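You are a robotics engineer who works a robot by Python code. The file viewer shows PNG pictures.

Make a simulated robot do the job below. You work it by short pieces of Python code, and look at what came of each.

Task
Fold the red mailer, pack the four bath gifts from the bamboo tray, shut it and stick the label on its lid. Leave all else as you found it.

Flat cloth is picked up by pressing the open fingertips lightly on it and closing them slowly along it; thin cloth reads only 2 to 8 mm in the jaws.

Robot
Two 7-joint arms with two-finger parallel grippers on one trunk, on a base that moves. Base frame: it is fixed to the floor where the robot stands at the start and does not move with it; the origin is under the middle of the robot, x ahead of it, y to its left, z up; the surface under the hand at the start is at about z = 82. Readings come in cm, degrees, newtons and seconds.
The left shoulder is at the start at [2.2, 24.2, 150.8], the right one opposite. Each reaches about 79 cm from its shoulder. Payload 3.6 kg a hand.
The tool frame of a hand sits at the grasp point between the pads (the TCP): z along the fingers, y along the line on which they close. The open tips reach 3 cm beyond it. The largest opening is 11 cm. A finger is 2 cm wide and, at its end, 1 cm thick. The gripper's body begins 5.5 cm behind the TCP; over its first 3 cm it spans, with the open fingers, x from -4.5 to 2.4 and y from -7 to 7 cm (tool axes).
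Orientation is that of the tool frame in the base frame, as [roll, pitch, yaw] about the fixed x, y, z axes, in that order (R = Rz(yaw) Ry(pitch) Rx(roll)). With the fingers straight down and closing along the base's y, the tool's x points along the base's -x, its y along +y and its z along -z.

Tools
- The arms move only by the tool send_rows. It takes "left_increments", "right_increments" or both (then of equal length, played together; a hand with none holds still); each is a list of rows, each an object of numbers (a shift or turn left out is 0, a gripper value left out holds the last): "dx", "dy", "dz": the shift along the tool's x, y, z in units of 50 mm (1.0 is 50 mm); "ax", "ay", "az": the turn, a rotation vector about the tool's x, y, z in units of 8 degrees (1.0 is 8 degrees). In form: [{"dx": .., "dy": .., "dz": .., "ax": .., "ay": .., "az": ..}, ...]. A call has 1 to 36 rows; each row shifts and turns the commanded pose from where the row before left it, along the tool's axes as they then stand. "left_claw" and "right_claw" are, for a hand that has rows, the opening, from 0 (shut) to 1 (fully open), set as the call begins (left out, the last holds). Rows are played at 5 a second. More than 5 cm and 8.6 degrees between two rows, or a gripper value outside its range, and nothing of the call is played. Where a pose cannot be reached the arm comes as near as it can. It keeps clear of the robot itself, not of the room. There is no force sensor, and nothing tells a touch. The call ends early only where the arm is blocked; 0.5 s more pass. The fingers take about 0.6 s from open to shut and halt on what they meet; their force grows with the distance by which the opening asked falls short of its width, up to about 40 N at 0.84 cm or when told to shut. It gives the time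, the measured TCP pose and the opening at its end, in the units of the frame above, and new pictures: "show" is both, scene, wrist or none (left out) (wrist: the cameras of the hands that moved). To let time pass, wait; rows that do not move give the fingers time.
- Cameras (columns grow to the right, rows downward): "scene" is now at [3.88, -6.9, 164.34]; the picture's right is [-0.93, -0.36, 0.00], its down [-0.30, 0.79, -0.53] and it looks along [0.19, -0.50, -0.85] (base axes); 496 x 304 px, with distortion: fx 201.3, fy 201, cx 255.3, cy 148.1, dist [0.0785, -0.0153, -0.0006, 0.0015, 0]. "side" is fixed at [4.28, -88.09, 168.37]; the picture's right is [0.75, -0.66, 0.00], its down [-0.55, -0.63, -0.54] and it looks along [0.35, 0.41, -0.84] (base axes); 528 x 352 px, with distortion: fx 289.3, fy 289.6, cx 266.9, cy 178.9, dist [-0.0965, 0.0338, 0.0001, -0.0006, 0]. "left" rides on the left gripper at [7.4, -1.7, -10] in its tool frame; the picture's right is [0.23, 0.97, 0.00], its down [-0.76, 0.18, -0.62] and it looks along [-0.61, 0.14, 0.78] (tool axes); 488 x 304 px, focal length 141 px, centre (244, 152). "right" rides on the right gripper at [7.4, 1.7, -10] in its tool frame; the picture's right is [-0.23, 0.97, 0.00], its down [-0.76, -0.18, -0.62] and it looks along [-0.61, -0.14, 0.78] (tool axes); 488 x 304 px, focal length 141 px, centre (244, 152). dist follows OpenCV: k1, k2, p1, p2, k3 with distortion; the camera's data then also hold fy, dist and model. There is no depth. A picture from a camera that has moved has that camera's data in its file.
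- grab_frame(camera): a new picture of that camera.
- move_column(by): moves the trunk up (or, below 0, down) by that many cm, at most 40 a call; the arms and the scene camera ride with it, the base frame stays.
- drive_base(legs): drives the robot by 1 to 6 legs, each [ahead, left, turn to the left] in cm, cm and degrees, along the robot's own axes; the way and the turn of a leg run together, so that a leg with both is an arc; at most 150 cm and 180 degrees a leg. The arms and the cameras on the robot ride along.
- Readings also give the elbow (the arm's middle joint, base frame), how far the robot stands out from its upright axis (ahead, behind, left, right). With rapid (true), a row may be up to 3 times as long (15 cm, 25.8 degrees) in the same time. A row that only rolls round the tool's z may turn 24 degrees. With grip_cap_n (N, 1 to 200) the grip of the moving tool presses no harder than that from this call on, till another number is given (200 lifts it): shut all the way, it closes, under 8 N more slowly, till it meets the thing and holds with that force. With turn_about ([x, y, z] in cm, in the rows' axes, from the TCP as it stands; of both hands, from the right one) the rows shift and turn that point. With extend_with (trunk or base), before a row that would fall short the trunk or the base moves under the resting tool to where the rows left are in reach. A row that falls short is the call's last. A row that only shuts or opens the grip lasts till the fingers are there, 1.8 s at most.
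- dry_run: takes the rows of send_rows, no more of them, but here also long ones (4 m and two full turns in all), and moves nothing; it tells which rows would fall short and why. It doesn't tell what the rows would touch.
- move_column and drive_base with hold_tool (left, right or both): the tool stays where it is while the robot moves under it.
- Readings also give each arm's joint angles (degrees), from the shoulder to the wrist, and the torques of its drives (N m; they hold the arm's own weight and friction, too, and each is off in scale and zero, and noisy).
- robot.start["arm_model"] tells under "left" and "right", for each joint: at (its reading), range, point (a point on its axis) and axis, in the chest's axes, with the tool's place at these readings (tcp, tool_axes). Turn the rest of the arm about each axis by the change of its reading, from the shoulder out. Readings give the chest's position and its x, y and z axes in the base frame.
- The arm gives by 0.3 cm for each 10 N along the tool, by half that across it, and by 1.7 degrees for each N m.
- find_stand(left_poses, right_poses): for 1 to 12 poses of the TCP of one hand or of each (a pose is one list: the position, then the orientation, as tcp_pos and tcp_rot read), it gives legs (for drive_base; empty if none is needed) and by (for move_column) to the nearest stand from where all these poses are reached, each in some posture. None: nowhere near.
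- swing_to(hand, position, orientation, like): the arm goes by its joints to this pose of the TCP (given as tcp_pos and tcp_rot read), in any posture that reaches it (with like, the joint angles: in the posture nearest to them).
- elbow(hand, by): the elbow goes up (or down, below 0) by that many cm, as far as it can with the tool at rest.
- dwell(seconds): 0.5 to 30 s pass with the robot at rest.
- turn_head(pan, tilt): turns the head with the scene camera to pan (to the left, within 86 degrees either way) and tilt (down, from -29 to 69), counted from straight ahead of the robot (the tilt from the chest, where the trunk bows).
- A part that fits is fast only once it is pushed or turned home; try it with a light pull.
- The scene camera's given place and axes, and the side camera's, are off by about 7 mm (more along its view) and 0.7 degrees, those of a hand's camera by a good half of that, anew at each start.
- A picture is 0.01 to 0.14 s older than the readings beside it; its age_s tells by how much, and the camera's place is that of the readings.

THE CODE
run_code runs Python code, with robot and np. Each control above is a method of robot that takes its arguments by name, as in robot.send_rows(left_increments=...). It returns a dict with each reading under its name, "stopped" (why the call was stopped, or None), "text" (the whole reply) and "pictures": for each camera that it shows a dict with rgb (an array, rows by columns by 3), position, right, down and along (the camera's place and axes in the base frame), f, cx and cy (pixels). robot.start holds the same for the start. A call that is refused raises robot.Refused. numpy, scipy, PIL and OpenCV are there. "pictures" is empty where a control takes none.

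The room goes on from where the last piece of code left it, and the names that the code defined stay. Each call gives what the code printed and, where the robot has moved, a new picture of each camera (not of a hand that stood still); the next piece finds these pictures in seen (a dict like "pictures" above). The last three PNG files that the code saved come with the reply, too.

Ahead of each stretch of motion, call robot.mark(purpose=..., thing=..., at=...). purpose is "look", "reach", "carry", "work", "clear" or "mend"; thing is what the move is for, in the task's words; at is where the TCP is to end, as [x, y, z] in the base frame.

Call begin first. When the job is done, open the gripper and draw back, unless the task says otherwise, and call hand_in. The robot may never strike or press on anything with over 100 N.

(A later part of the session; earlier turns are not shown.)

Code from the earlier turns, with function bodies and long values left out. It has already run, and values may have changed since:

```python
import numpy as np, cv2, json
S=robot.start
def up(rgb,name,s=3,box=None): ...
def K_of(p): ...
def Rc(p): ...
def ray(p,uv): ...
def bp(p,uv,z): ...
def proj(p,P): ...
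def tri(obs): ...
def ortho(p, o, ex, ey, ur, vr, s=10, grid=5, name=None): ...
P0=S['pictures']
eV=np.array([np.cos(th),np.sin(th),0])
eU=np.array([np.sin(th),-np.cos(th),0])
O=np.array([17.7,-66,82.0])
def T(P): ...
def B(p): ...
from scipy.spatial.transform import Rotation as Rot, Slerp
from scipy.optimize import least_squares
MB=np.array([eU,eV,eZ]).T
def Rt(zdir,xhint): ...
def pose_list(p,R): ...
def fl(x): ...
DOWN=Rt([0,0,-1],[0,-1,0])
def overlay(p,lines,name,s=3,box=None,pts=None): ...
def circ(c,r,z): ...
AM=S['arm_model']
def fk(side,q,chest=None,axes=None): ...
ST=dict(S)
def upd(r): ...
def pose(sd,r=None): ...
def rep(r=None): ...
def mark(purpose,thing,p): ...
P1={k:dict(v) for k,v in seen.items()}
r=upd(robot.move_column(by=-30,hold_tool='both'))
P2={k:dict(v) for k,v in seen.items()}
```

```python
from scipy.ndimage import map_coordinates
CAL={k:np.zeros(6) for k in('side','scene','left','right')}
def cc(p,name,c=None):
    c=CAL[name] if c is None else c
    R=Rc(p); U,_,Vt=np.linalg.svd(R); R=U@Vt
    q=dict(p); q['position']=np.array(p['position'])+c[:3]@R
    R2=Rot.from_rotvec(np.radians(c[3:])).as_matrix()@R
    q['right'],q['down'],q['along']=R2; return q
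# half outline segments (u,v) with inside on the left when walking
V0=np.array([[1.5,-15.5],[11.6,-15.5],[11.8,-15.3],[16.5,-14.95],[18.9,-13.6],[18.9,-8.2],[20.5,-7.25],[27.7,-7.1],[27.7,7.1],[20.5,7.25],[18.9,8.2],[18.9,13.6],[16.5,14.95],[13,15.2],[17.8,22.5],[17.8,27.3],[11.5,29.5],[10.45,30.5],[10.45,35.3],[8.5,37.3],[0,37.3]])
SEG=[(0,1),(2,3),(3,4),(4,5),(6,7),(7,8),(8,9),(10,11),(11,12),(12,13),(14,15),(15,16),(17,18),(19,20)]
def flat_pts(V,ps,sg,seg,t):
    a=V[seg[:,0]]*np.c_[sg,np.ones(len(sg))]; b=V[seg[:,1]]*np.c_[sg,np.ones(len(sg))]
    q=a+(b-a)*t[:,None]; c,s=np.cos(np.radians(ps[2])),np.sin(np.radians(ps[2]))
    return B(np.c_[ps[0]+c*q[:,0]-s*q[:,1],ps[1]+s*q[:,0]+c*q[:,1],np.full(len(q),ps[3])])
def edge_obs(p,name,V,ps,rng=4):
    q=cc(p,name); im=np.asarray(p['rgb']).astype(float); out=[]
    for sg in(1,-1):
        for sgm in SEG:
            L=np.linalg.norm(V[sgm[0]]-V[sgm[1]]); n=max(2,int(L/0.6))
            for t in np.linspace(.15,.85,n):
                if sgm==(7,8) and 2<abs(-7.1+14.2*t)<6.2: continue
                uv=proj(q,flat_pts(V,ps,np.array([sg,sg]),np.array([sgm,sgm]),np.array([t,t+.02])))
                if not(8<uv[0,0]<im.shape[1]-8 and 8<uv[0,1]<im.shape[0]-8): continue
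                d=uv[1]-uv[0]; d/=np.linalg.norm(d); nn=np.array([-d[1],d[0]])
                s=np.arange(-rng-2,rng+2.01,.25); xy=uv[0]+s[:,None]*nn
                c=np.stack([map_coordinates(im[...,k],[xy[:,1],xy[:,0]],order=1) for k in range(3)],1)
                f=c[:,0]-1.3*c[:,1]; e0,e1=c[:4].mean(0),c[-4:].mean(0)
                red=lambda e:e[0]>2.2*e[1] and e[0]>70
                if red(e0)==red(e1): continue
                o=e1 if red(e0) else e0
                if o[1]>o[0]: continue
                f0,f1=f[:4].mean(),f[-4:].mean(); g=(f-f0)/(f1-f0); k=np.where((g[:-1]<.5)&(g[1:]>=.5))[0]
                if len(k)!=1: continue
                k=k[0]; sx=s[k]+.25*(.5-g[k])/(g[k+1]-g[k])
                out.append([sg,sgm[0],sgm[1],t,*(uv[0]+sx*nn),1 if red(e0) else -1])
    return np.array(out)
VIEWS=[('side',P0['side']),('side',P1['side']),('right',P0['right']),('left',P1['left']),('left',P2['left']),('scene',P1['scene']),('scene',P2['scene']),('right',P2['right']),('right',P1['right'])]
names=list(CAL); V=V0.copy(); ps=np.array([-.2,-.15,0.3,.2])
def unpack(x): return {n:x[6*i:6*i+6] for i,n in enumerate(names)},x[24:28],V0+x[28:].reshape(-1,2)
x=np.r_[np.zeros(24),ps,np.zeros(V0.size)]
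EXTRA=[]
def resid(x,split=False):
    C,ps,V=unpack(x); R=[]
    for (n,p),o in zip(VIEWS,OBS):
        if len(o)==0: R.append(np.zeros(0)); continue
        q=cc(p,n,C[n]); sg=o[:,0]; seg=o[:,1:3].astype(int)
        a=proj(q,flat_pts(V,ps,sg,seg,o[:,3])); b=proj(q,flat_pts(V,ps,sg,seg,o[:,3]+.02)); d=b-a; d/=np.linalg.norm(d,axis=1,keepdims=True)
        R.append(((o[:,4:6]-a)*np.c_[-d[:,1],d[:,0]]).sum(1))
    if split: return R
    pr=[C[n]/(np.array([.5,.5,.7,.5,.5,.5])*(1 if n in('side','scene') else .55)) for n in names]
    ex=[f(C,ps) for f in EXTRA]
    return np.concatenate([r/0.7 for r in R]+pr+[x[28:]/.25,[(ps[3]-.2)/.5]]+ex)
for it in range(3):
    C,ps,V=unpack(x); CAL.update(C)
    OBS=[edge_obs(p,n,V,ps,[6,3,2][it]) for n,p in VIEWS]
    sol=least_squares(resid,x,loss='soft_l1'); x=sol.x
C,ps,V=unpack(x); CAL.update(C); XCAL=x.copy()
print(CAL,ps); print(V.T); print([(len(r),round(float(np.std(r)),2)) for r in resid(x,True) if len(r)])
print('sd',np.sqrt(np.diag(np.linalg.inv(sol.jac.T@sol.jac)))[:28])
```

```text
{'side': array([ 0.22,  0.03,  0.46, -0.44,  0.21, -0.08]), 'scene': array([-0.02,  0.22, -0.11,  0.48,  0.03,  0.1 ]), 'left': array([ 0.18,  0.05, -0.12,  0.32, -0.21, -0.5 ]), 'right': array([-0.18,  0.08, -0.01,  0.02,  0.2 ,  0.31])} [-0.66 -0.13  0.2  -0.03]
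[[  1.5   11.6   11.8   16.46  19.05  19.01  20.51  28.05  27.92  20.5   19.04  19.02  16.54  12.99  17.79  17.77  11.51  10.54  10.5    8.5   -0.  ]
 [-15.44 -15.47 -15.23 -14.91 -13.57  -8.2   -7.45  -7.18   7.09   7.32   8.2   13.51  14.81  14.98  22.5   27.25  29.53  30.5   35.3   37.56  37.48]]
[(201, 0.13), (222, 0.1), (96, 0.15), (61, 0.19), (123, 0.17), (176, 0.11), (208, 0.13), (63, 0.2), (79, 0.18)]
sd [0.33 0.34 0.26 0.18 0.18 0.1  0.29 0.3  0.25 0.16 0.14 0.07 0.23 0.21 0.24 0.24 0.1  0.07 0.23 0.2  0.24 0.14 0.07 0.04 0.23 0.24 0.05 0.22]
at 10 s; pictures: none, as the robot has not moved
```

```python
def rot(ax,deg): return Rot.from_rotvec(np.radians(deg)*np.array(ax,float)/np.linalg.norm(ax)).as_matrix()
U_,V_,Z_=np.eye(3)
def chestT(dz=0,r=None):
    r=r or ST
    return T(r['chest position'])+[0,0,dz], MB.T@np.array(r['chest axes']).T
def fkT(sd,q,ch):
    tcp,R,pts,axs=fk(sd,q); return ch[1]@tcp+ch[0],ch[1]@R,pts@ch[1].T+ch[0]
def ik(sd,p,R,q0,ch,elb=None,w=0.002):
    lo,hi=np.array(AM[sd]['range']).T; q0=np.clip(np.array(q0,float),lo+.1,hi-.1)
    def f(q):
        a,b,pts=fkT(sd,q,ch); e=[a-p,20*Rot.from_matrix(b@R.T).as_rotvec(),w*(q-q0)]
        if elb is not None: e.append([0.05*(pts[3,2]-elb)])
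        return np.concatenate(e)
    s=least_squares(f,q0,bounds=(lo,hi),max_nfev=60); a,b,pts=fkT(sd,s.x,ch)
    return s.x,np.linalg.norm(a-p),pts
CMD={sd:pose(sd) for sd in('left','right')}
def sync(sds=('left','right')):
    for sd in sds: CMD[sd]=pose(sd)
def seg(a,b,n=None,v=4.0,w=7.5):
    d=np.linalg.norm(np.array(b[0])-a[0]); rv=Rot.from_matrix(a[1].T@b[1]).as_rotvec()
    if n is None: n=max(1,int(np.ceil(max(d/v,np.degrees(np.linalg.norm(rv))/w))))
    return [(a[0]+(np.array(b[0])-a[0])*t,a[1]@Rot.from_rotvec(rv*t).as_matrix()) for t in np.arange(1,n+1)/n]
def curve(ps,v=4.0,w=7.5,n=None,sm=2,ease=True):
    # smooth path through/near the way poses (corner cutting), even speed, soft ends
    ps=[(np.array(p,float),R) for p,R in ps]
    for _ in range(sm):
        o=[ps[0]]
        for i in range(len(ps)-1):
            s=seg(ps[i],ps[i+1],4)
            if i>0: o.append(s[0])
            if i<len(ps)-2: o.append(s[2])
        o.append(ps[-1]); ps=o
    c=[0]
    for a,b in zip(ps[:-1],ps[1:]): c.append(c[-1]+max(1e-6,np.linalg.norm(b[0]-a[0])/v,np.degrees(Rot.from_matrix(a[1].T@b[1]).magnitude())/w))
    c=np.array(c)
    if n is None: n=max(1,int(np.ceil(c[-1]))+(1 if ease and c[-1]>2 else 0))
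    wts=np.ones(n)
    if ease and n>2: wts[0]=wts[-1]=.5
    tt=np.cumsum(wts)/wts.sum()*c[-1]
    sl=Slerp(c,Rot.from_matrix([R for p,R in ps])); Pp=np.array([p for p,R in ps])
    return [(np.array([np.interp(t,c,Pp[:,k]) for k in range(3)]),sl(min(t,c[-1])).as_matrix()) for t in tt]
def rows(start,path):
    p,R=start; out=[]
    for q,Q in path:
        d=R.T@(np.array(q)-p)/5; a=np.degrees(Rot.from_matrix(R.T@Q).as_rotvec())/8
        out.append(dict(zip(('dx','dy','dz','ax','ay','az'),[round(float(z),5) for z in (*d,*a)]))); p,R=np.array(q),Q
    return out
def kw_of(L,R,start=None):
    start=start or CMD; n=max(len(L or []),len(R or [])); kw={}
    for sd,pa in(('left',L),('right',R)):
        if pa: kw[sd+'_increments']=rows(start[sd],list(pa)+[pa[-1]]*(n-len(pa)))
    return kw
def dry(L=None,R=None):
    t=robot.dry_run(**kw_of(L,R))['text']; print('dry:',t); return t.startswith('every row is in reach')
LOG=[]
def go(L=None,R=None,lc=None,rc=None,quiet=False,**k):
    kw=kw_of(L,R); kw.update(k)
    if lc is not None: kw['left_claw']=float(lc)
    if rc is not None: kw['right_claw']=float(rc)
    r=upd(robot.send_rows(**kw)); LOG.append(r)
    odd=[l for l in r['text'].split('\n') if any(s in l for s in('reach','block','short','stop','row '))]
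    if odd or r['stopped']: print('!!',r['stopped'],odd)
    for sd,pa in(('left',L),('right',R)):
        if pa: CMD[sd]=(np.array(pa[-1][0],float),pa[-1][1])
    if not quiet: err()
    return not(odd or r['stopped'])
def err():
    for sd in('left','right'):
        p,R=pose(sd); print(sd,'t',ST['time_s'],'p',p,'err',p-CMD[sd][0],'rerr',np.degrees(Rot.from_matrix(R@CMD[sd][1].T).as_rotvec()),'w',ST[sd+'_gripper_width'],'elb',np.round(T(ST[sd+'_elbow'])),'q',np.round(ST[sd+'_joint angles']),'tq',np.array(ST[sd+'_joint torques']))
def sim(sd,path,dz=0,q=None,every=3,elb=None):
    ch=chestT(dz); q=np.array(ST[sd+'_joint angles']) if q is None else q
    for i,(p,R) in enumerate(path):
        q,e,pts=ik(sd,np.array(p,float),R,q,ch,elb)
        if i%every==0 or i==len(path)-1: print(i,np.round(p,1),'q',np.round(q),'e %.2f'%e,'elb',np.round(pts[3]),'wr',np.round(pts[5]))
    return q
RH=rot(U_,25)@DOWN
print(RH)
RB0=Rt([-1,0,0],[0,1,0]); RUP=Rt([-1,0,0],[0,0,1]); RF0=Rt([-1,0,0],[0,-1,0])
Lp=curve([CMD['left'],([-1.7,-4,20],RH)]); q=sim('left',Lp); q=sim('left',[([-1.7,-4,z],RH) for z in(20,10,3)]+[([7,-16,3],RH)],-26,q,1)
mid=Rt([-.7,.2,-.6],[-.4,.5,.7])
Rp=curve([CMD['right'],([50,-14,19],Rt([-.7,.3,-.6],[-.6,-.3,.6])),([44,-6,18],rot(U_,60)@RB0)]); q=sim('right',Rp)
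q=sim('right',seg(Rp[-1],([33,1.2,0],RB0))+[([26,1.2,0],RB0),([22,-4.3,5.5],RUP),([26,-25,0],RF0)],-26,q,1)
```

```text
[[ 0.   -1.    0.  ]
 [-0.91  0.    0.42]
 [-0.42  0.   -0.91]]
0 [ -1.7 -19.6  20. ] q [  15.   -4.  -52.   92.   54. -128.   97.] e 0.00 elb [-17. -45.  35.] wr [ -2. -20.  39.]
3 [-1.7 -9.2 20. ] q [ 30.  -4. -61.  77.  42. -99.  76.] e 0.00 elb [-19. -38.  38.] wr [ -1. -15.  38.]
5 [-1.7 -4.  20. ] q [ 37.  -6. -65.  67.  37. -83.  66.] e 0.00 elb [-19. -35.  40.] wr [ -2. -12.  37.]
0 [-1.7 -4.  20. ] q [  65.   -2.  -64.   92.   86. -127.   99.] e 0.00 elb [-24. -27.  26.] wr [ -2. -12.  37.]
1 [-1.7 -4.  10. ] q [  56.   -0.  -71.   88.   69. -110.   90.] e 0.00 elb [-24. -29.  22.] wr [ -2. -12.  27.]
2 [-1.7 -4.   3. ] q [ 52.   0. -76.  81.  59. -96.  84.] e 0.00 elb [-24. -31.  20.] wr [ -2. -12.  20.]
3 [  7 -16   3] q [  40.   -5.  -82.   99.   56. -119.  108.] e 0.00 elb [-19. -35.  15.] wr [  7. -24.  20.]
0 [ 60.5 -24.3  18.9] q [-48.  28.  49.  95.  82. -95.  -8.] e 0.00 elb [ 50. -50.  46.] wr [ 61. -24.  38.]
3 [ 58.3 -22.1  18.9] q [ -45.   34.   46.   88.   97. -101.   12.] e 0.00 elb [ 52. -46.  46.] wr [ 63. -21.  37.]
6 [ 56.  -19.9  18.9] q [ -42.   38.   43.   80.  111. -104.   28.] e 0.00 elb [ 52. -44.  46.] wr [ 64. -19.  36.]
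9 [ 53.7 -17.6  18.9] q [ -38.   41.   39.   72.  123. -104.   43.] e 0.00 elb [ 52. -42.  45.] wr [ 65. -18.  34.]
12 [ 51.4 -15.2  18.9] q [ -33.   42.   34.   66.  133. -103.   58.] e 0.00 elb [ 52. -40.  45.] wr [ 65. -17.  32.]
15 [ 49.  -12.5  18.7] q [ -24.   44.   25.   54.  145. -108.   75.] e 0.00 elb [ 51. -36.  44.] wr [ 65. -15.  29.]
18 [46.9 -9.8 18.5] q [   2.   46.   12.   23.  157. -131.   94.] e 0.00 elb [ 48. -27.  43.] wr [ 65. -11.  25.]
21 [45.  -7.3 18.2] q [  13.   43.   16.   11.  159. -145.  118.] e 2.38 elb [ 46. -23.  43.] wr [ 62. -10.  24.]
23 [44. -6. 18.] q [  14.   41.   23.   11.  160. -150.  133.] e 3.58 elb [ 45. -23.  43.] wr [61. -9. 23.]
0 [42.6 -5.1 15.8] q [  41.   52.   21.    2.  164. -164.  168.] e 11.32 elb [ 47. -16.  26.] wr [64.  2. 11.]
1 [41.2 -4.2 13.5] q [  39.   50.   21.    2.  164. -164.  172.] e 9.82 elb [ 46. -16.  25.] wr [62.  2.  9.]
2 [39.9 -3.3 11.2] q [  38.   47.   19.    2.  164. -164.  172.] e 8.26 elb [ 45. -16.  24.] wr [60.  2.  7.]
3 [38.5 -2.4  9. ] q [  37.   45.   14.    2.  164. -159.  172.] e 7.00 elb [ 44. -16.  23.] wr [58.  1.  5.]
4 [37.1 -1.5  6.8] q [  36.   43.    9.    2.  164. -153.  172.] e 5.85 elb [ 42. -16.  22.] wr [57.  1.  3.]
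5 [35.8 -0.6  4.5] q [  36.   41.    4.    2.  164. -146.  172.] e 4.84 elb [ 41. -16.  21.] wr [55.  1.  2.]
6 [34.4  0.3  2.2] q [  35.   38.   -1.    2.  164. -140.  172.] e 3.98 elb [ 40. -16.  20.] wr [53.  1.  0.]
7 [33.   1.2  0. ] q [  34.   36.   -6.    2.  164. -133.  172.] e 3.31 elb [ 39. -16.  19.] wr [51.  1. -1.]
8 [26.   1.2  0. ] q [  37.   30.   -8.    2.  164. -130.  172.] e 3.80 elb [ 36. -15.  18.] wr [45.  2. -3.]
9 [22.  -4.3  5.5] q [   3.   10.   35.   83.  146. -132.  139.] e 0.00 elb [ 33. -32.   8.] wr [41. -4.  6.]
10 [ 26 -25   0] q [ -27.   -3.   44.   97.  164. -152.   48.] e 0.00 elb [ 33. -49.  10.] wr [ 45. -25.   0.]
at 10 s; pictures: none, as the robot has not moved
```

```python
up(P2['right']['rgb'],'a.png',3); up(P2['scene']['rgb'],'b.png',3)
ortho(cc(P1['side'],'side'),O+[0,0,-.03],eU,eV,(-32,32),(-20,42),20,5,'c.png');
def tri2(obs):
    X,e=tri([(cc(p,n),np.array(uv,float)) for n,p,uv in obs]); return T(X),e
print(tri2([('scene',P2['scene'],(351,101)),('scene',P1['scene'],(385,97))]))
print(tri2([('right',P2['right'],(143,98)),('right',P1['right'],(66,90))]))
```

```text
(array([ 96.17,  42.24, -25.79]), [array([0. , 0.1]), array([ 0. , -0.1])])
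(array([ 99.33,  -8.97, -27.56]), [array([0. , 0.4]), array([-0.1, -0.4])])
at 10 s; pictures: a.png, b.png, c.png
```

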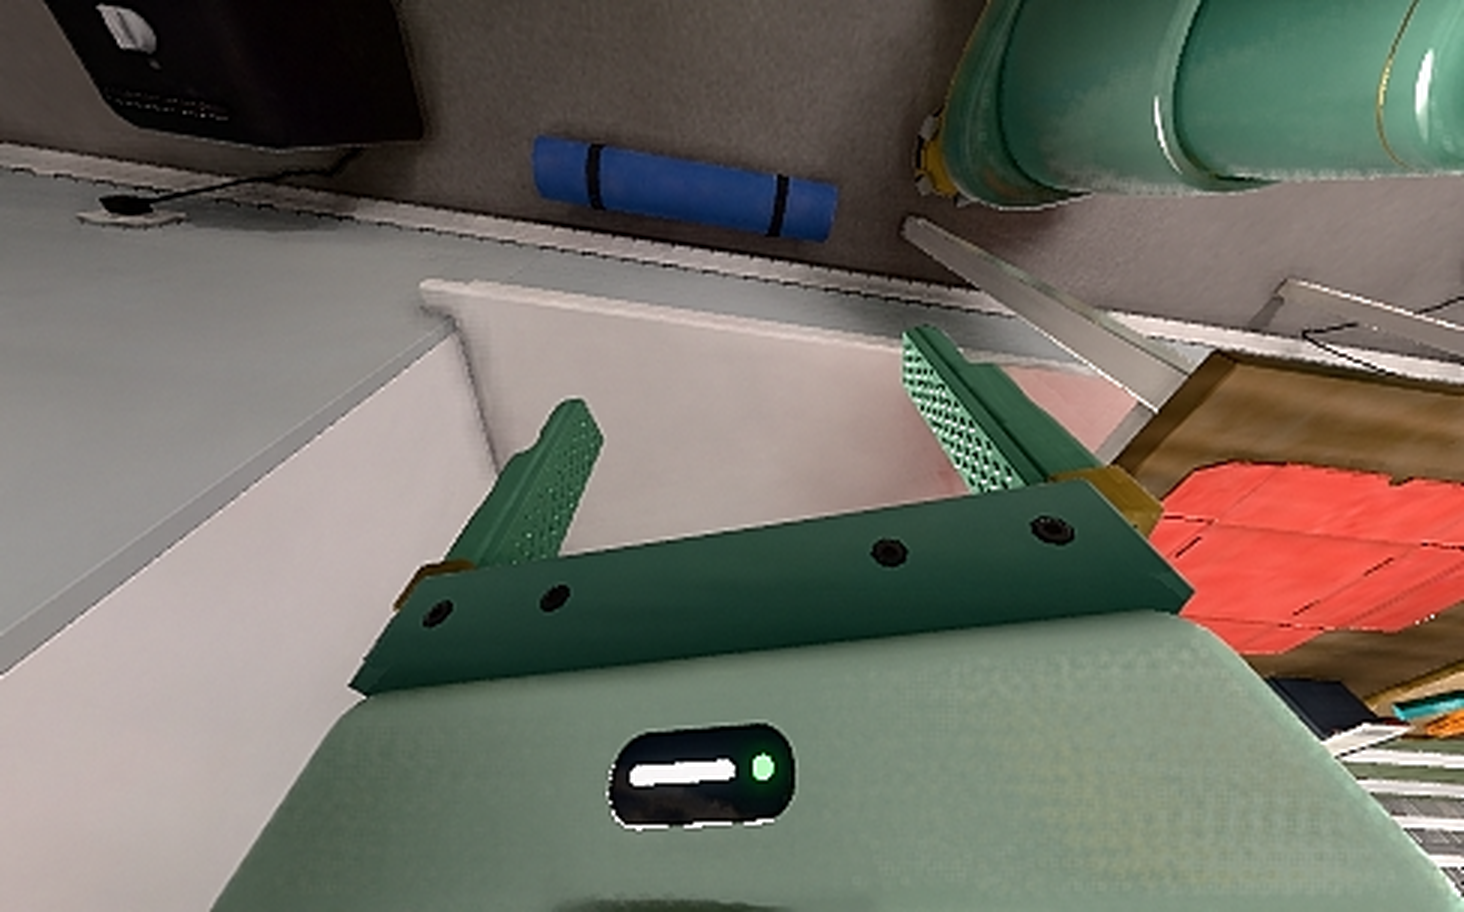

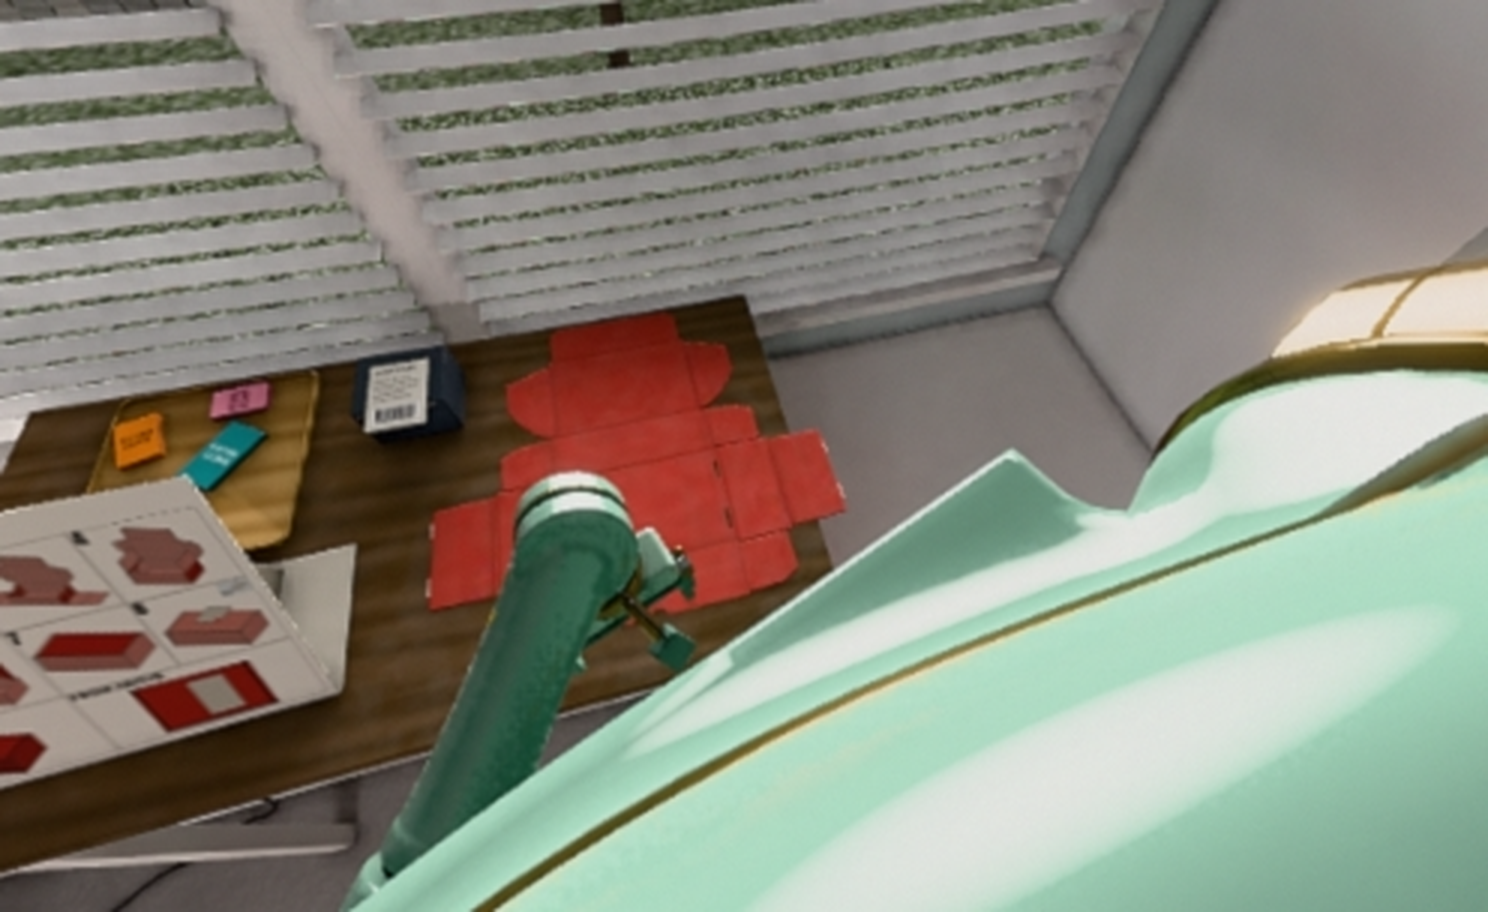

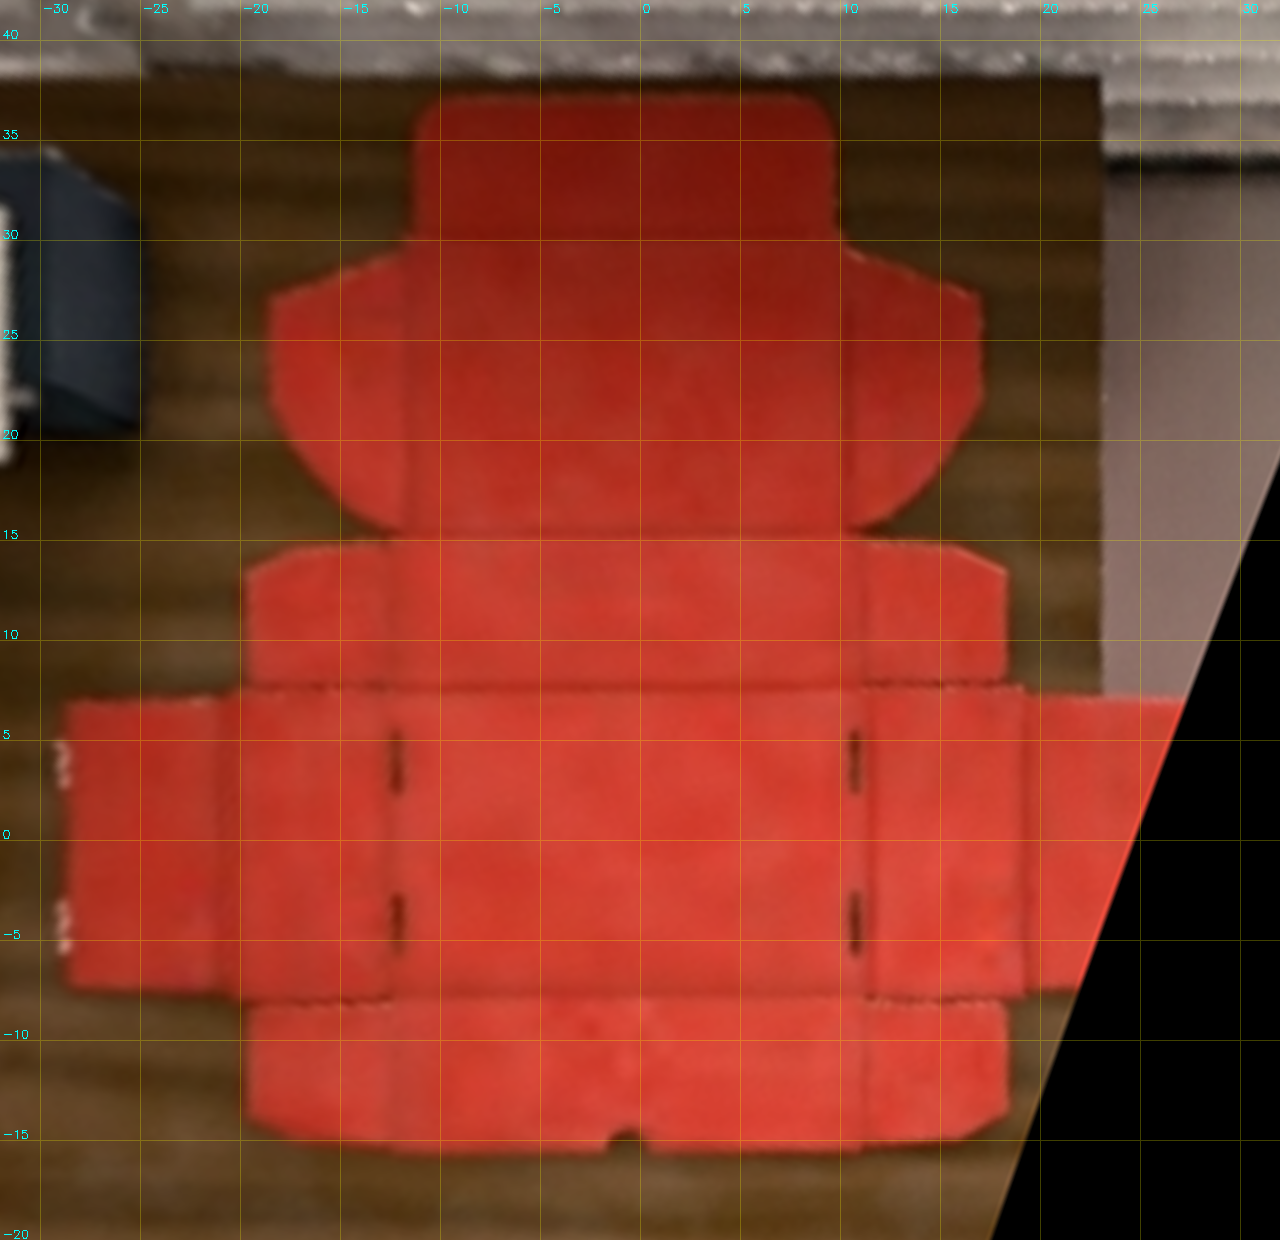

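```python
RH=rot(U_,30)@DOWN
c35,s35=np.cos(np.radians(35)),np.sin(np.radians(35))
RFL=Rt([-c35,s35,0],[s35,c35,0])
Rp=curve([CMD['right'],([50,-11,23],Rt([-.6,.4,-.7],[-.5,-.5,.5])),([38,3,26.5],RFL)],w=8.3)
Lp=curve([CMD['left'],([-1.6,-3.1,14],RH)],n=12)
print(len(Rp)); sim('right',Rp,every=4)
Rp2=curve([CMD['right'],([38,3,26.5],RFL)],w=8.3); print(len(Rp2)); sim('right',Rp2,every=4)
dry(Lp,Rp); dry(Lp,Rp2)
```

```text
30
0 [ 60.4 -24.1  19. ] q [-48.  28.  49.  95.  83. -95.  -8.] e 0.00 elb [ 50. -50.  46.] wr [ 61. -24.  38.]
4 [ 56.7 -19.4  20.5] q [ -45.   35.   47.   88.  104. -100.   21.] e 0.00 elb [ 52. -46.  46.] wr [ 63. -20.  38.]
8 [ 53.  -14.8  21.8] q [-41.  39.  44.  82. 119. -97.  46.] e 0.00 elb [ 52. -43.  46.] wr [ 63. -18.  38.]
12 [ 49.5 -10.5  23. ] q [-36.  43.  36.  77. 132. -93.  72.] e 0.00 elb [ 53. -40.  46.] wr [ 63. -15.  36.]
16 [46.5 -6.9 24. ] q [-28.  49.  25.  68. 148. -94.  97.] e 0.00 elb [ 53. -36.  46.] wr [ 62. -11.  34.]
20 [43.6 -3.6 24.9] q [-18.  50.  14.  58. 162. -96. 122.] e 0.00 elb [ 52. -33.  45.] wr [61. -9. 31.]
24 [41.  -0.5 25.6] q [ -9.  42.  17.  54. 164. -99. 153.] e 0.00 elb [ 48. -31.  42.] wr [58. -8. 28.]
28 [38.3  2.6 26.4] q [-11.  37.  16.  62. 164. -79. 172.] e 0.35 elb [ 47. -33.  40.] wr [54. -8. 27.]
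29 [38.   3.  26.5] q [-13.  37.  16.  65. 164. -74. 172.] e 0.55 elb [ 47. -34.  40.] wr [53. -9. 27.]
19
0 [ 60.3 -23.9  19.1] q [-49.  25.  50.  98.  78. -91. -15.] e 0.00 elb [ 49. -51.  45.] wr [ 60. -25.  38.]
4 [ 55.2 -17.8  20.8] q [-45.  16.  51. 107.  74. -72. -47.] e 0.00 elb [ 45. -53.  43.] wr [ 56. -26.  38.]
8 [ 50.1 -11.6  22.5] q [-38.  12.  50. 104.  89. -58. -90.] e 0.00 elb [ 42. -51.  40.] wr [ 54. -25.  35.]
12 [45.  -5.5 24.2] q [ -25.   11.   50.   92.  114.  -68. -130.] e 0.00 elb [ 40. -45.  36.] wr [ 54. -21.  31.]
16 [39.9  0.7 25.9] q [  -8.   18.   47.   71.  133.  -91. -155.] e 0.00 elb [ 39. -36.  35.] wr [ 54. -12.  27.]
18 [38.   3.  26.5] q [   0.   22.   44.   60.  139. -101. -163.] e 0.00 elb [ 40. -31.  36.] wr [54. -8. 26.]
dry: right hand would fall short: row 29 (row 29: joint 5, 7 at its end (1 is at the shoulder); short by 0.6 cm and 5.0 degrees; another posture of the arm reaches the last pose; with extend_with the robot looks for a place from which the rows are in reach)
dry: every row is in reach
at 10 s; pictures: scene, side
```

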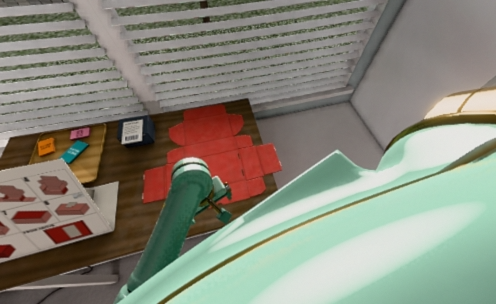

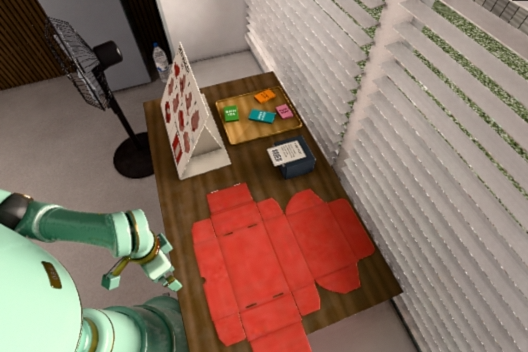

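```python
BC=np.array([8.35,-12.0,0.0]); BY=0.0   # box centre (floor top) and yaw in the table frame
bb=7.65
def bx(p,R=None):
    Q=rot(Z_,BY); return (BC+Q@np.array(p,float),Q@R) if R is not None else BC+Q@np.array(p,float)
def tip(p,R): return bx(np.array(p,float)-3*R[:,2],R)
def sd_(a): return np.sin(np.radians(a))
def cd_(a): return np.cos(np.radians(a))
def lidfork(phi,psi,u=15.2,r=17.6,cam=-1,lag=0,off=0):
    R=Rt([-cd_(psi),sd_(psi),0],cam*np.array([sd_(psi),cd_(psi),0])); Q=rot(U_,phi)
    return tip(np.array([0,bb,-.1])+Q@np.array([u,r,off]),rot(U_,phi-lag)@R)
def frontfork(phi,psi,u=9.5,r=4.6,cam=1,lag=0,off=0):
    R=Rt([-cd_(psi),sd_(psi),0],-cam*np.array([sd_(psi),cd_(psi),0])); Q=rot(U_,-phi)
    return tip(np.array([0,-bb,-.1])+Q@np.array([u,-r,off]),rot(U_,-phi+lag)@R)
def upz(path,dz): return [(p+[0,0,dz],R) for p,R in path]
for cam in(-1,):
  st=(np.array([38,3,0.]),lidfork(0,35,cam=cam)[1])
  seq=[st,lidfork(0,35,cam=cam)]+[lidfork(f,np.interp(f,[0,90,125],[35,-10,-15]),cam=cam) for f in(20,45,70,90,110,125,90)]+[lidfork(90,-10,u=22,cam=cam)]
  for fc in(1,-1):
    seq2=seq+[(np.array([32,-20,14.]),Rt([-.7,.6,-.3],[-.6,-.7,-.3*fc])),frontfork(0,50,u=14,r=10,cam=1)]+[frontfork(f,50,cam=1) for f in(0,30,60,90,125)] if fc==1 else seq+[frontfork(0,50,u=14,r=10,cam=-1)]+[frontfork(f,50,cam=-1) for f in(0,30,60,90,125)]
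    dry(None,upz(seq2,26))
    q=np.array(ST['right_joint angles']); cur=CMD['right']
    for s in upz(seq2,26):
        for pp in seg(cur,s,w=15,v=8): q,e,pts=ik('right',pp[0],pp[1],q,chestT())
        cur=s; print(np.round(s[0]-[0,0,26],1),np.round(q),'%.2f'%e,np.round(pts[3]-[0,0,26]),np.round(pts[5]-[0,0,26]))
```

```text
dry: right hand would fall short: row 15, 16, 17 (row 15: joint 4 at its end (1 is at the shoulder); short by 1.8 cm and 15.0 degrees; another posture of the arm reaches the last pose; with extend_with the robot looks for a place from which the rows are in reach)
[38.  3.  0.] [ -3.  26.  36.  59. 146. -95.  11.] 0.00 [ 42. -32.  11.] [54. -8.  0.]
[26.  11.5 -0.1] [ 14.  19.  27.  53. 130. -81.   6.] 0.00 [ 35. -25.  11.] [42.  1. -0.]
[26.3 11.   5.5] [  19.   22.   27.   50.  142. -101.   -2.] 0.00 [ 36. -23.  12.] [43.  3.  3.]
[26.5  7.6 11.9] [  17.   26.   26.   61.  152. -116.   -7.] 0.00 [ 38. -23.  13.] [45.  5.  9.]
[26.6  1.7 16.4] [   9.   27.   29.   84.  154. -123.  -13.] 0.00 [ 40. -26.  12.] [46.  2. 16.]
[26.5 -4.3 18. ] [   0.   24.   37.  104.  151. -127.  -19.] 0.00 [ 40. -31.  11.] [45. -4. 21.]
[ 26.5 -10.6  17.1] [  -8.   13.   46.  119.  152. -134.  -32.] 0.00 [ 37. -37.   9.] [ 45. -12.  21.]
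[ 26.4 -14.9  15. ] [ -13.    3.   53.  125.  154. -141.  -46.] 0.00 [ 33. -42.   8.] [ 45. -18.  19.]
[26.5 -4.3 18. ] [   1.   24.   37.  104.  152. -128.  -18.] 0.00 [ 40. -31.  11.] [45. -4. 21.]
[33.3 -4.3 18. ] [  -4.   32.   41.   95.  163. -133.  -21.] 0.00 [ 45. -31.  13.] [52. -4. 21.]
[ 32. -20.  14.] [-40.  -9.  61. 139. 130. -96.  33.] 0.00 [ 33. -57.  14.] [ 46. -32.  20.]
[ 24.3 -31.9  -0.1] [-57. -23.  31. 107. 151. -88. -17.] 0.00 [ 26. -64.  21.] [ 36. -47.  -0.]
[ 19.8 -26.5  -0.1] [-52. -23.  25. 111. 140. -75. -19.] 0.00 [ 25. -62.  19.] [ 32. -41.  -0.]
[ 19.8 -25.6   3.3] [-60. -22.  21. 136.  99. -61.  33.] 0.00 [ 26. -64.  22.] [ 32. -38.  11.]
[ 19.8 -23.1   5.9] [-47.  -7.  24. 144.  84. -86. 100.] 1.52 [ 33. -59.  15.] [ 33. -30.  16.]
[ 19.8 -19.7   6.8] [ -31.   27.   16.  142.   99. -104.  161.] 0.00 [ 46. -44.  14.] [ 32. -20.  21.]
[ 19.8 -15.7   5.6] [ -7.  56. -12. 115. 130. -93. 172.] 0.00 [ 52. -28.  20.] [32. -7. 17.]
dry: right hand would fall short: row 11, 12, 13, 14, 15, 16 (row 11: the arm would meet the robot's body; short by 19.6 cm and 55.0 degrees; another posture of the arm reaches the last pose; with extend_with the robot looks for a place from which the rows are in reach)
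[38.  3.  0.] [ -3.  26.  36.  59. 146. -95.  11.] 0.00 [ 42. -32.  11.] [54. -8.  0.]
[26.  11.5 -0.1] [ 14.  19.  27.  53. 130. -81.   6.] 0.00 [ 35. -25.  11.] [42.  1. -0.]
[26.3 11.   5.5] [  19.   22.   27.   50.  142. -101.   -2.] 0.00 [ 36. -23.  12.] [43.  3.  3.]
[26.5  7.6 11.9] [  17.   26.   26.   61.  152. -116.   -7.] 0.00 [ 38. -23.  13.] [45.  5.  9.]
[26.6  1.7 16.4] [   9.   27.   29.   84.  154. -123.  -13.] 0.00 [ 40. -26.  12.] [46.  2. 16.]
[26.5 -4.3 18. ] [   0.   24.   37.  104.  151. -127.  -19.] 0.00 [ 40. -31.  11.] [45. -4. 21.]
[ 26.5 -10.6  17.1] [  -8.   13.   46.  119.  152. -134.  -32.] 0.00 [ 37. -37.   9.] [ 45. -12.  21.]
[ 26.4 -14.9  15. ] [ -13.    3.   53.  125.  154. -141.  -46.] 0.00 [ 33. -42.   8.] [ 45. -18.  19.]
[26.5 -4.3 18. ] [   1.   24.   37.  104.  152. -128.  -18.] 0.00 [ 40. -31.  11.] [45. -4. 21.]
[33.3 -4.3 18. ] [  -4.   32.   41.   95.  163. -133.  -21.] 0.00 [ 45. -31.  13.] [52. -4. 21.]
[ 24.3 -31.9  -0.1] [ -47.  -23.   45.  105.  150. -107. -172.] 2.21 [ 25. -61.  17.] [ 41. -43.  -0.]
[ 19.8 -26.5  -0.1] [ -45.  -23.   35.  114.  132.  -88. -172.] 2.20 [ 25. -60.  16.] [ 36. -38.   2.]
[ 19.8 -25.6   3.3] [ -60.  -23.   22.  136.  100.  -62. -147.] 0.00 [ 26. -64.  22.] [ 32. -38.  11.]
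[ 19.8 -23.1   5.9] [-47.  -7.  25. 144.  84. -87. -81.] 1.51 [ 33. -59.  15.] [ 33. -30.  16.]
[ 19.8 -19.7   6.8] [ -31.   27.   16.  142.   99. -105.  -19.] 0.00 [ 46. -44.  14.] [ 32. -20.  21.]
[ 19.8 -15.7   5.6] [  -9.   45.   -2.  115.  131. -110.    1.] 0.00 [ 49. -31.  16.] [32. -7. 17.]
at 10 s; pictures: scene, side
```

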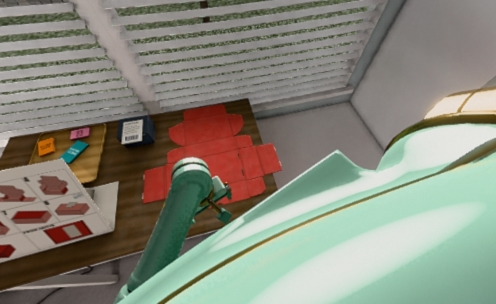

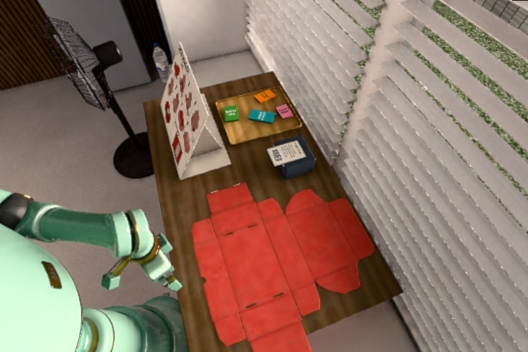

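```python
RFL=lidfork(0,35)[1]
Rp=curve([CMD['right'],([38,3,25],RFL)],w=7.5)
Lp=curve([CMD['left'],([-1.6,-1.6,13],RH)],n=len(Rp))
print(len(Rp))
if dry(Lp,Rp):
    mark('reach','red mailer',[-1.6,-1.6,3])
    go(Lp,Rp,rc=0.45)
    r=upd(robot.move_column(by=-25,hold_tool='left')); print([l for l in r['text'].split('\n') if ':' not in l or 'reach' in l]); sync(['right']); rep(); err()
```

```text
15
dry: every row is in reach
left t 13.7 p [-1.6  -1.56 12.87] err [ 0.    0.04 -0.13] rerr [ 0.1  -0.09 -0.05] w 10.98 elb [-15. -34.  41.] q [ 39. -13. -70.  40.  26. -54.  60.] tq [11.22 -6.36  2.53  4.95 -0.14  0.2   0.06]
right t 13.7 p [38.07  2.82 24.92] err [ 0.07 -0.18 -0.08] rerr [-0.19  0.25 -0.2 ] w 5.0 elb [ 42. -31.  37.] q [ -2.  26.  35.  56. 147. -96.   9.] tq [ 4.57 10.86  2.94  5.01  0.82  0.26  0.02]
[]
t 17.9 stopped None robot [  5.98 -48.64] -0.2 chest z 121.38
left [-1.76 -1.48 13.01] z [ 0.    0.5  -0.87] x [ 0.   -0.87 -0.5 ] w 10.98 elb [-18.66 -30.6   15.74] q [43.3, -10.5, -51.6, 95.1, 49.5, -124.4, 78.9]
right [38.    3.07 -0.08] z [-0.82  0.58  0.  ] x [-0.58 -0.82  0.01] w 5.0 elb [ 41.67 -31.6   12.04] q [-4.0, 25.9, 35.4, 62.2, 151.7, -95.1, 9.2]
left t 17.9 p [-1.76 -1.48 13.01] err [-0.16  0.12  0.01] rerr [ 0.1  -0.09 -0.05] w 10.98 elb [-19. -31.  16.] q [  43.  -10.  -52.   95.   50. -124.   79.] tq [10.96 -6.8   2.66  5.01 -0.21  0.17 -0.03]
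right t 17.9 p [38.    3.07 -0.08] err [0. 0. 0.] rerr [0. 0. 0.] w 5.0 elb [ 42. -32.  12.] q [ -4.  26.  35.  62. 152. -95.   9.] tq [ 3.65 10.45  3.41  4.43  0.88  0.06 -0.02]
at 18 s; pictures: scene, right, left, side
```

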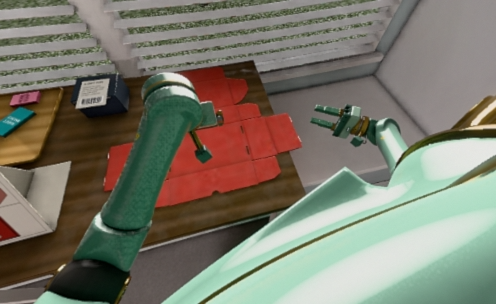

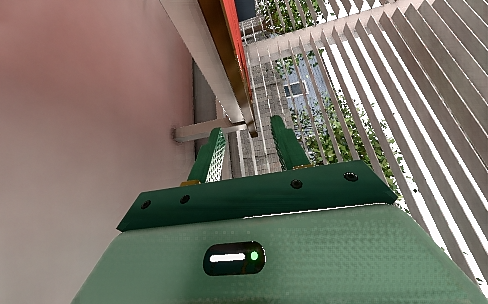

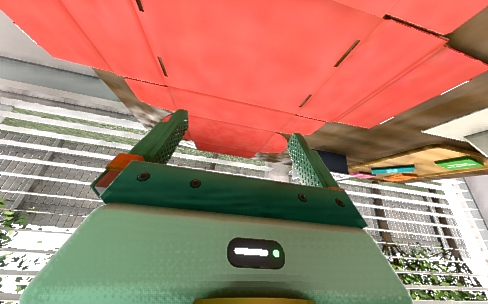

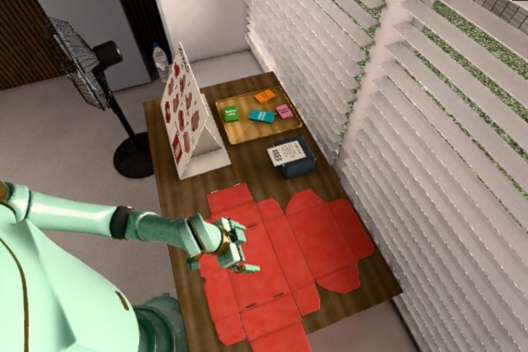

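```python
P3={k:dict(v) for k,v in seen.items()}
VIEWS+= [('left',P3['left']),('scene',P3['scene'])]
x=XCAL.copy()
for it in range(2):
    C,ps,V=unpack(x); CAL.update(C)
    OBS=[edge_obs(p,n,V,ps,[3,2][it]) for n,p in VIEWS]
    sol=least_squares(resid,x,loss='soft_l1'); x=sol.x
C,ps,V=unpack(x); CAL.update(C); XCAL=x.copy()
print(CAL,ps); print([(len(r),round(float(np.std(r)),2)) for r in resid(x,True) if len(r)])
print('sd',np.sqrt(np.diag(np.linalg.inv(sol.jac.T@sol.jac)))[24:28])
def ov(name,lines,fn,s=4,box=None,p=None,pts=None):
    p=cc(p or seen[name],name)
    L=[((B(l[0]),l[1]) if isinstance(l,tuple) else B(l)) for l in lines]
    return overlay(p,L,fn,s,box,None if pts is None else B(pts))
z=ps[3]
def fing(sd,r=None):
    r=r or ST; p,R=pose(sd,r); w=r[sd+'_gripper_width']/2; out=[]
    for s in(1,-1):
        out.append((p+np.array([[1,s*w,-5.5],[1,s*w,1.5],[.4,s*w,3],[-.4,s*w,3],[-1,s*w,1.5],[-1,s*w,-5.5]])@R.T,(0,255,255)))
    return out
ov('right',[[[22.9,-23,z-.2],[22.9,38,z-.2]],[[27.35,-7.2,z],[27.35,7,z]],[[18.4,8,z],[18.4,13.4,z]],[[17.1,22.4,z],[17.1,27.2,z]]]+fing('right'),'a.png',6,(150,0,350,200));
ov('left',fing('left'),'b.png',5,(90,80,390,220));
```

```text
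{'side': array([ 0.17, -0.17,  0.22, -0.38,  0.13, -0.07]), 'scene': array([ 0.08,  0.35, -0.19,  0.29,  0.06,  0.06]), 'left': array([ 0.01, -0.01, -0.42,  0.69, -0.35, -0.49]), 'right': array([-0.24,  0.24, -0.17,  0.05,  0.22,  0.31])} [-0.6  -0.07  0.17  0.22]
[(201, 0.13), (222, 0.11), (96, 0.16), (61, 0.19), (124, 0.18), (175, 0.11), (208, 0.14), (63, 0.19), (79, 0.19), (110, 0.28), (172, 0.13)]
sd [0.17 0.12 0.05 0.13]
at 18 s; pictures: a.png, b.png
```

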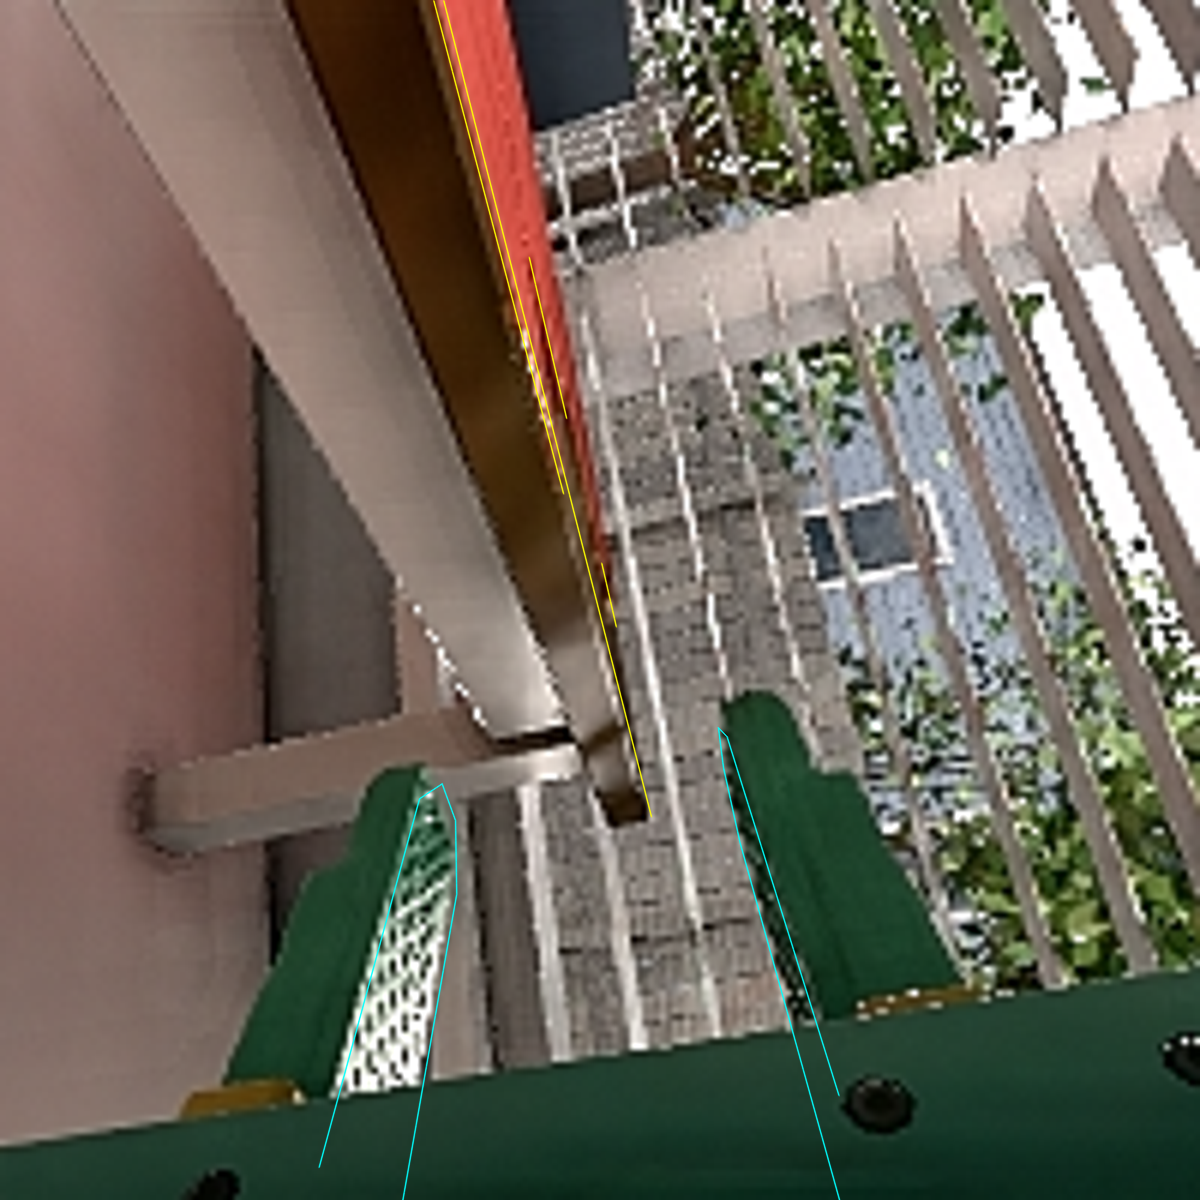

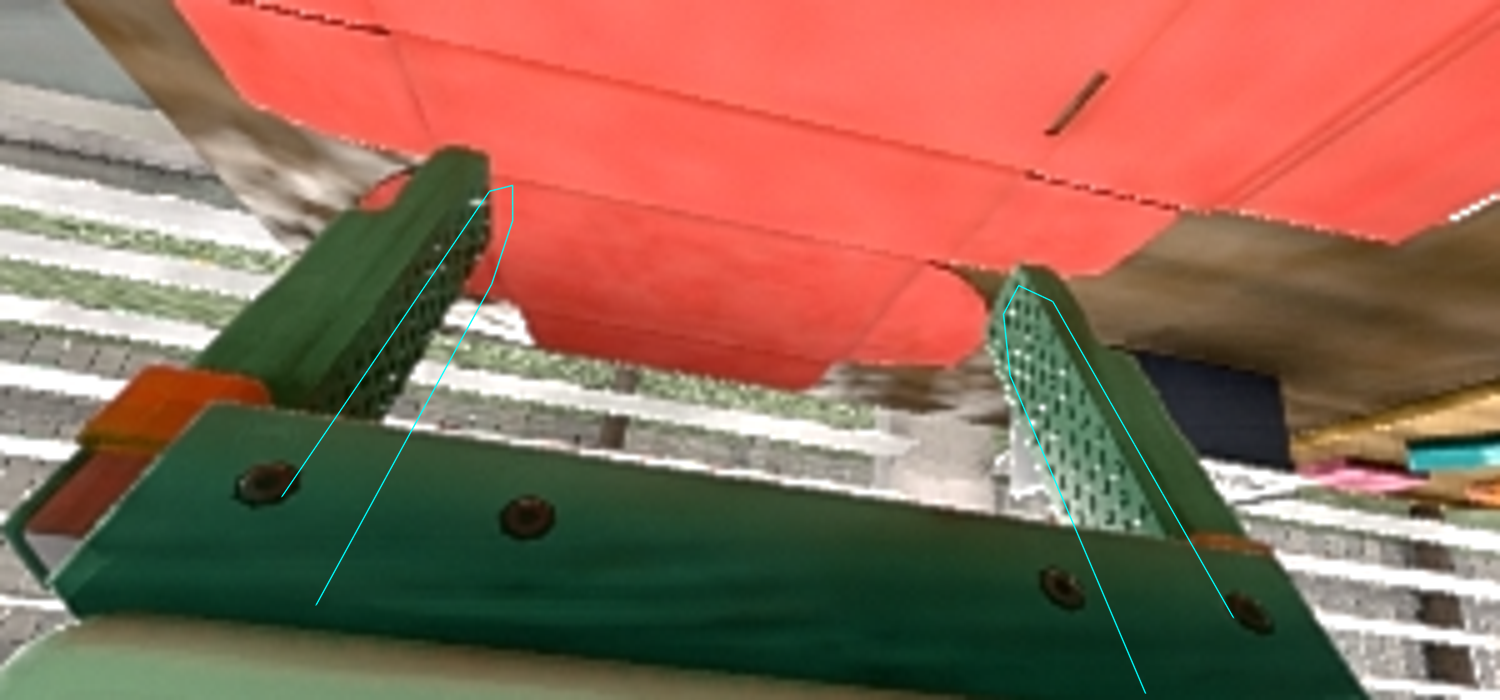

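```python
ST3=dict(ST)
FOBS=[('left',P3['left'],ST3,-1,(187.1,110.5)),('left',P3['left'],ST3,1,(293.1,132.9)),('right',P3['right'],ST3,-1,(219.8,127.2)),('right',P3['right'],ST3,1,(270.7,116.2)),('right',P0['right'],S,-1,(194,133.3)),('right',P0['right'],S,1,(301,110.7))]
def fres(C,ps,xt=0.85):
    o=[]
    for n,p,r,s,uv in FOBS:
        P,R=pose(n,r); o.append((proj(cc(p,n,C[n]),B(P+R@[xt,s*r[n+'_gripper_width']/2,3.0]))[0]-uv)/[.7,1.5])
    return np.concatenate(o)
for xt in(.4,.7,1.0): print(xt,fres(CAL,ps,xt))
EXTRA[:]=[lambda C,ps:fres(C,ps,.9)]
sol=least_squares(resid,XCAL,loss='soft_l1'); x=sol.x
C,ps,V=unpack(x); CAL.update(C); XCAL=x.copy()
print(CAL,ps); print([(len(r),round(float(np.std(r)),2)) for r in resid(x,True) if len(r)],fres(C,ps,.9))
up(P3['left']['rgb'],'a.png',9,(125,95,215,175));up(P3['left']['rgb'],'b.png',9,(275,120,355,200)); up(P3['scene']['rgb'],'c.png',10,(300,85,410,165))
```

```text
0.4 [ 7.03  4.05  0.19  2.47  4.85  1.97 -2.09  3.06  5.77  1.82 -0.54  2.89]
0.7 [ 7.02  2.2   1.89  0.97  3.6   0.37 -2.57  1.31  4.11  0.29 -0.46  1.01]
1.0 [ 7.01  0.3   3.63 -0.56  2.32 -1.26 -3.06 -0.49  2.42 -1.26 -0.38 -0.92]
{'side': array([ 0.08, -0.31,  0.21, -0.38,  0.14, -0.06]), 'scene': array([-0.03,  0.43, -0.28,  0.28,  0.08,  0.07]), 'left': array([ 0.19,  0.03, -0.44,  0.71, -0.36, -0.46]), 'right': array([-0.11,  0.2 , -0.19,  0.08,  0.18,  0.31])} [-0.76 -0.12  0.18  0.23]
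[(201, 0.13), (222, 0.12), (96, 0.16), (61, 0.2), (124, 0.17), (175, 0.11), (208, 0.14), (63, 0.2), (79, 0.19), (110, 0.29), (172, 0.13)] [ 4.46  0.73  0.51 -0.23  1.06 -0.47 -4.76  0.39  1.38 -0.51 -2.43  0.02]
at 18 s; pictures: a.png, b.png, c.png
```

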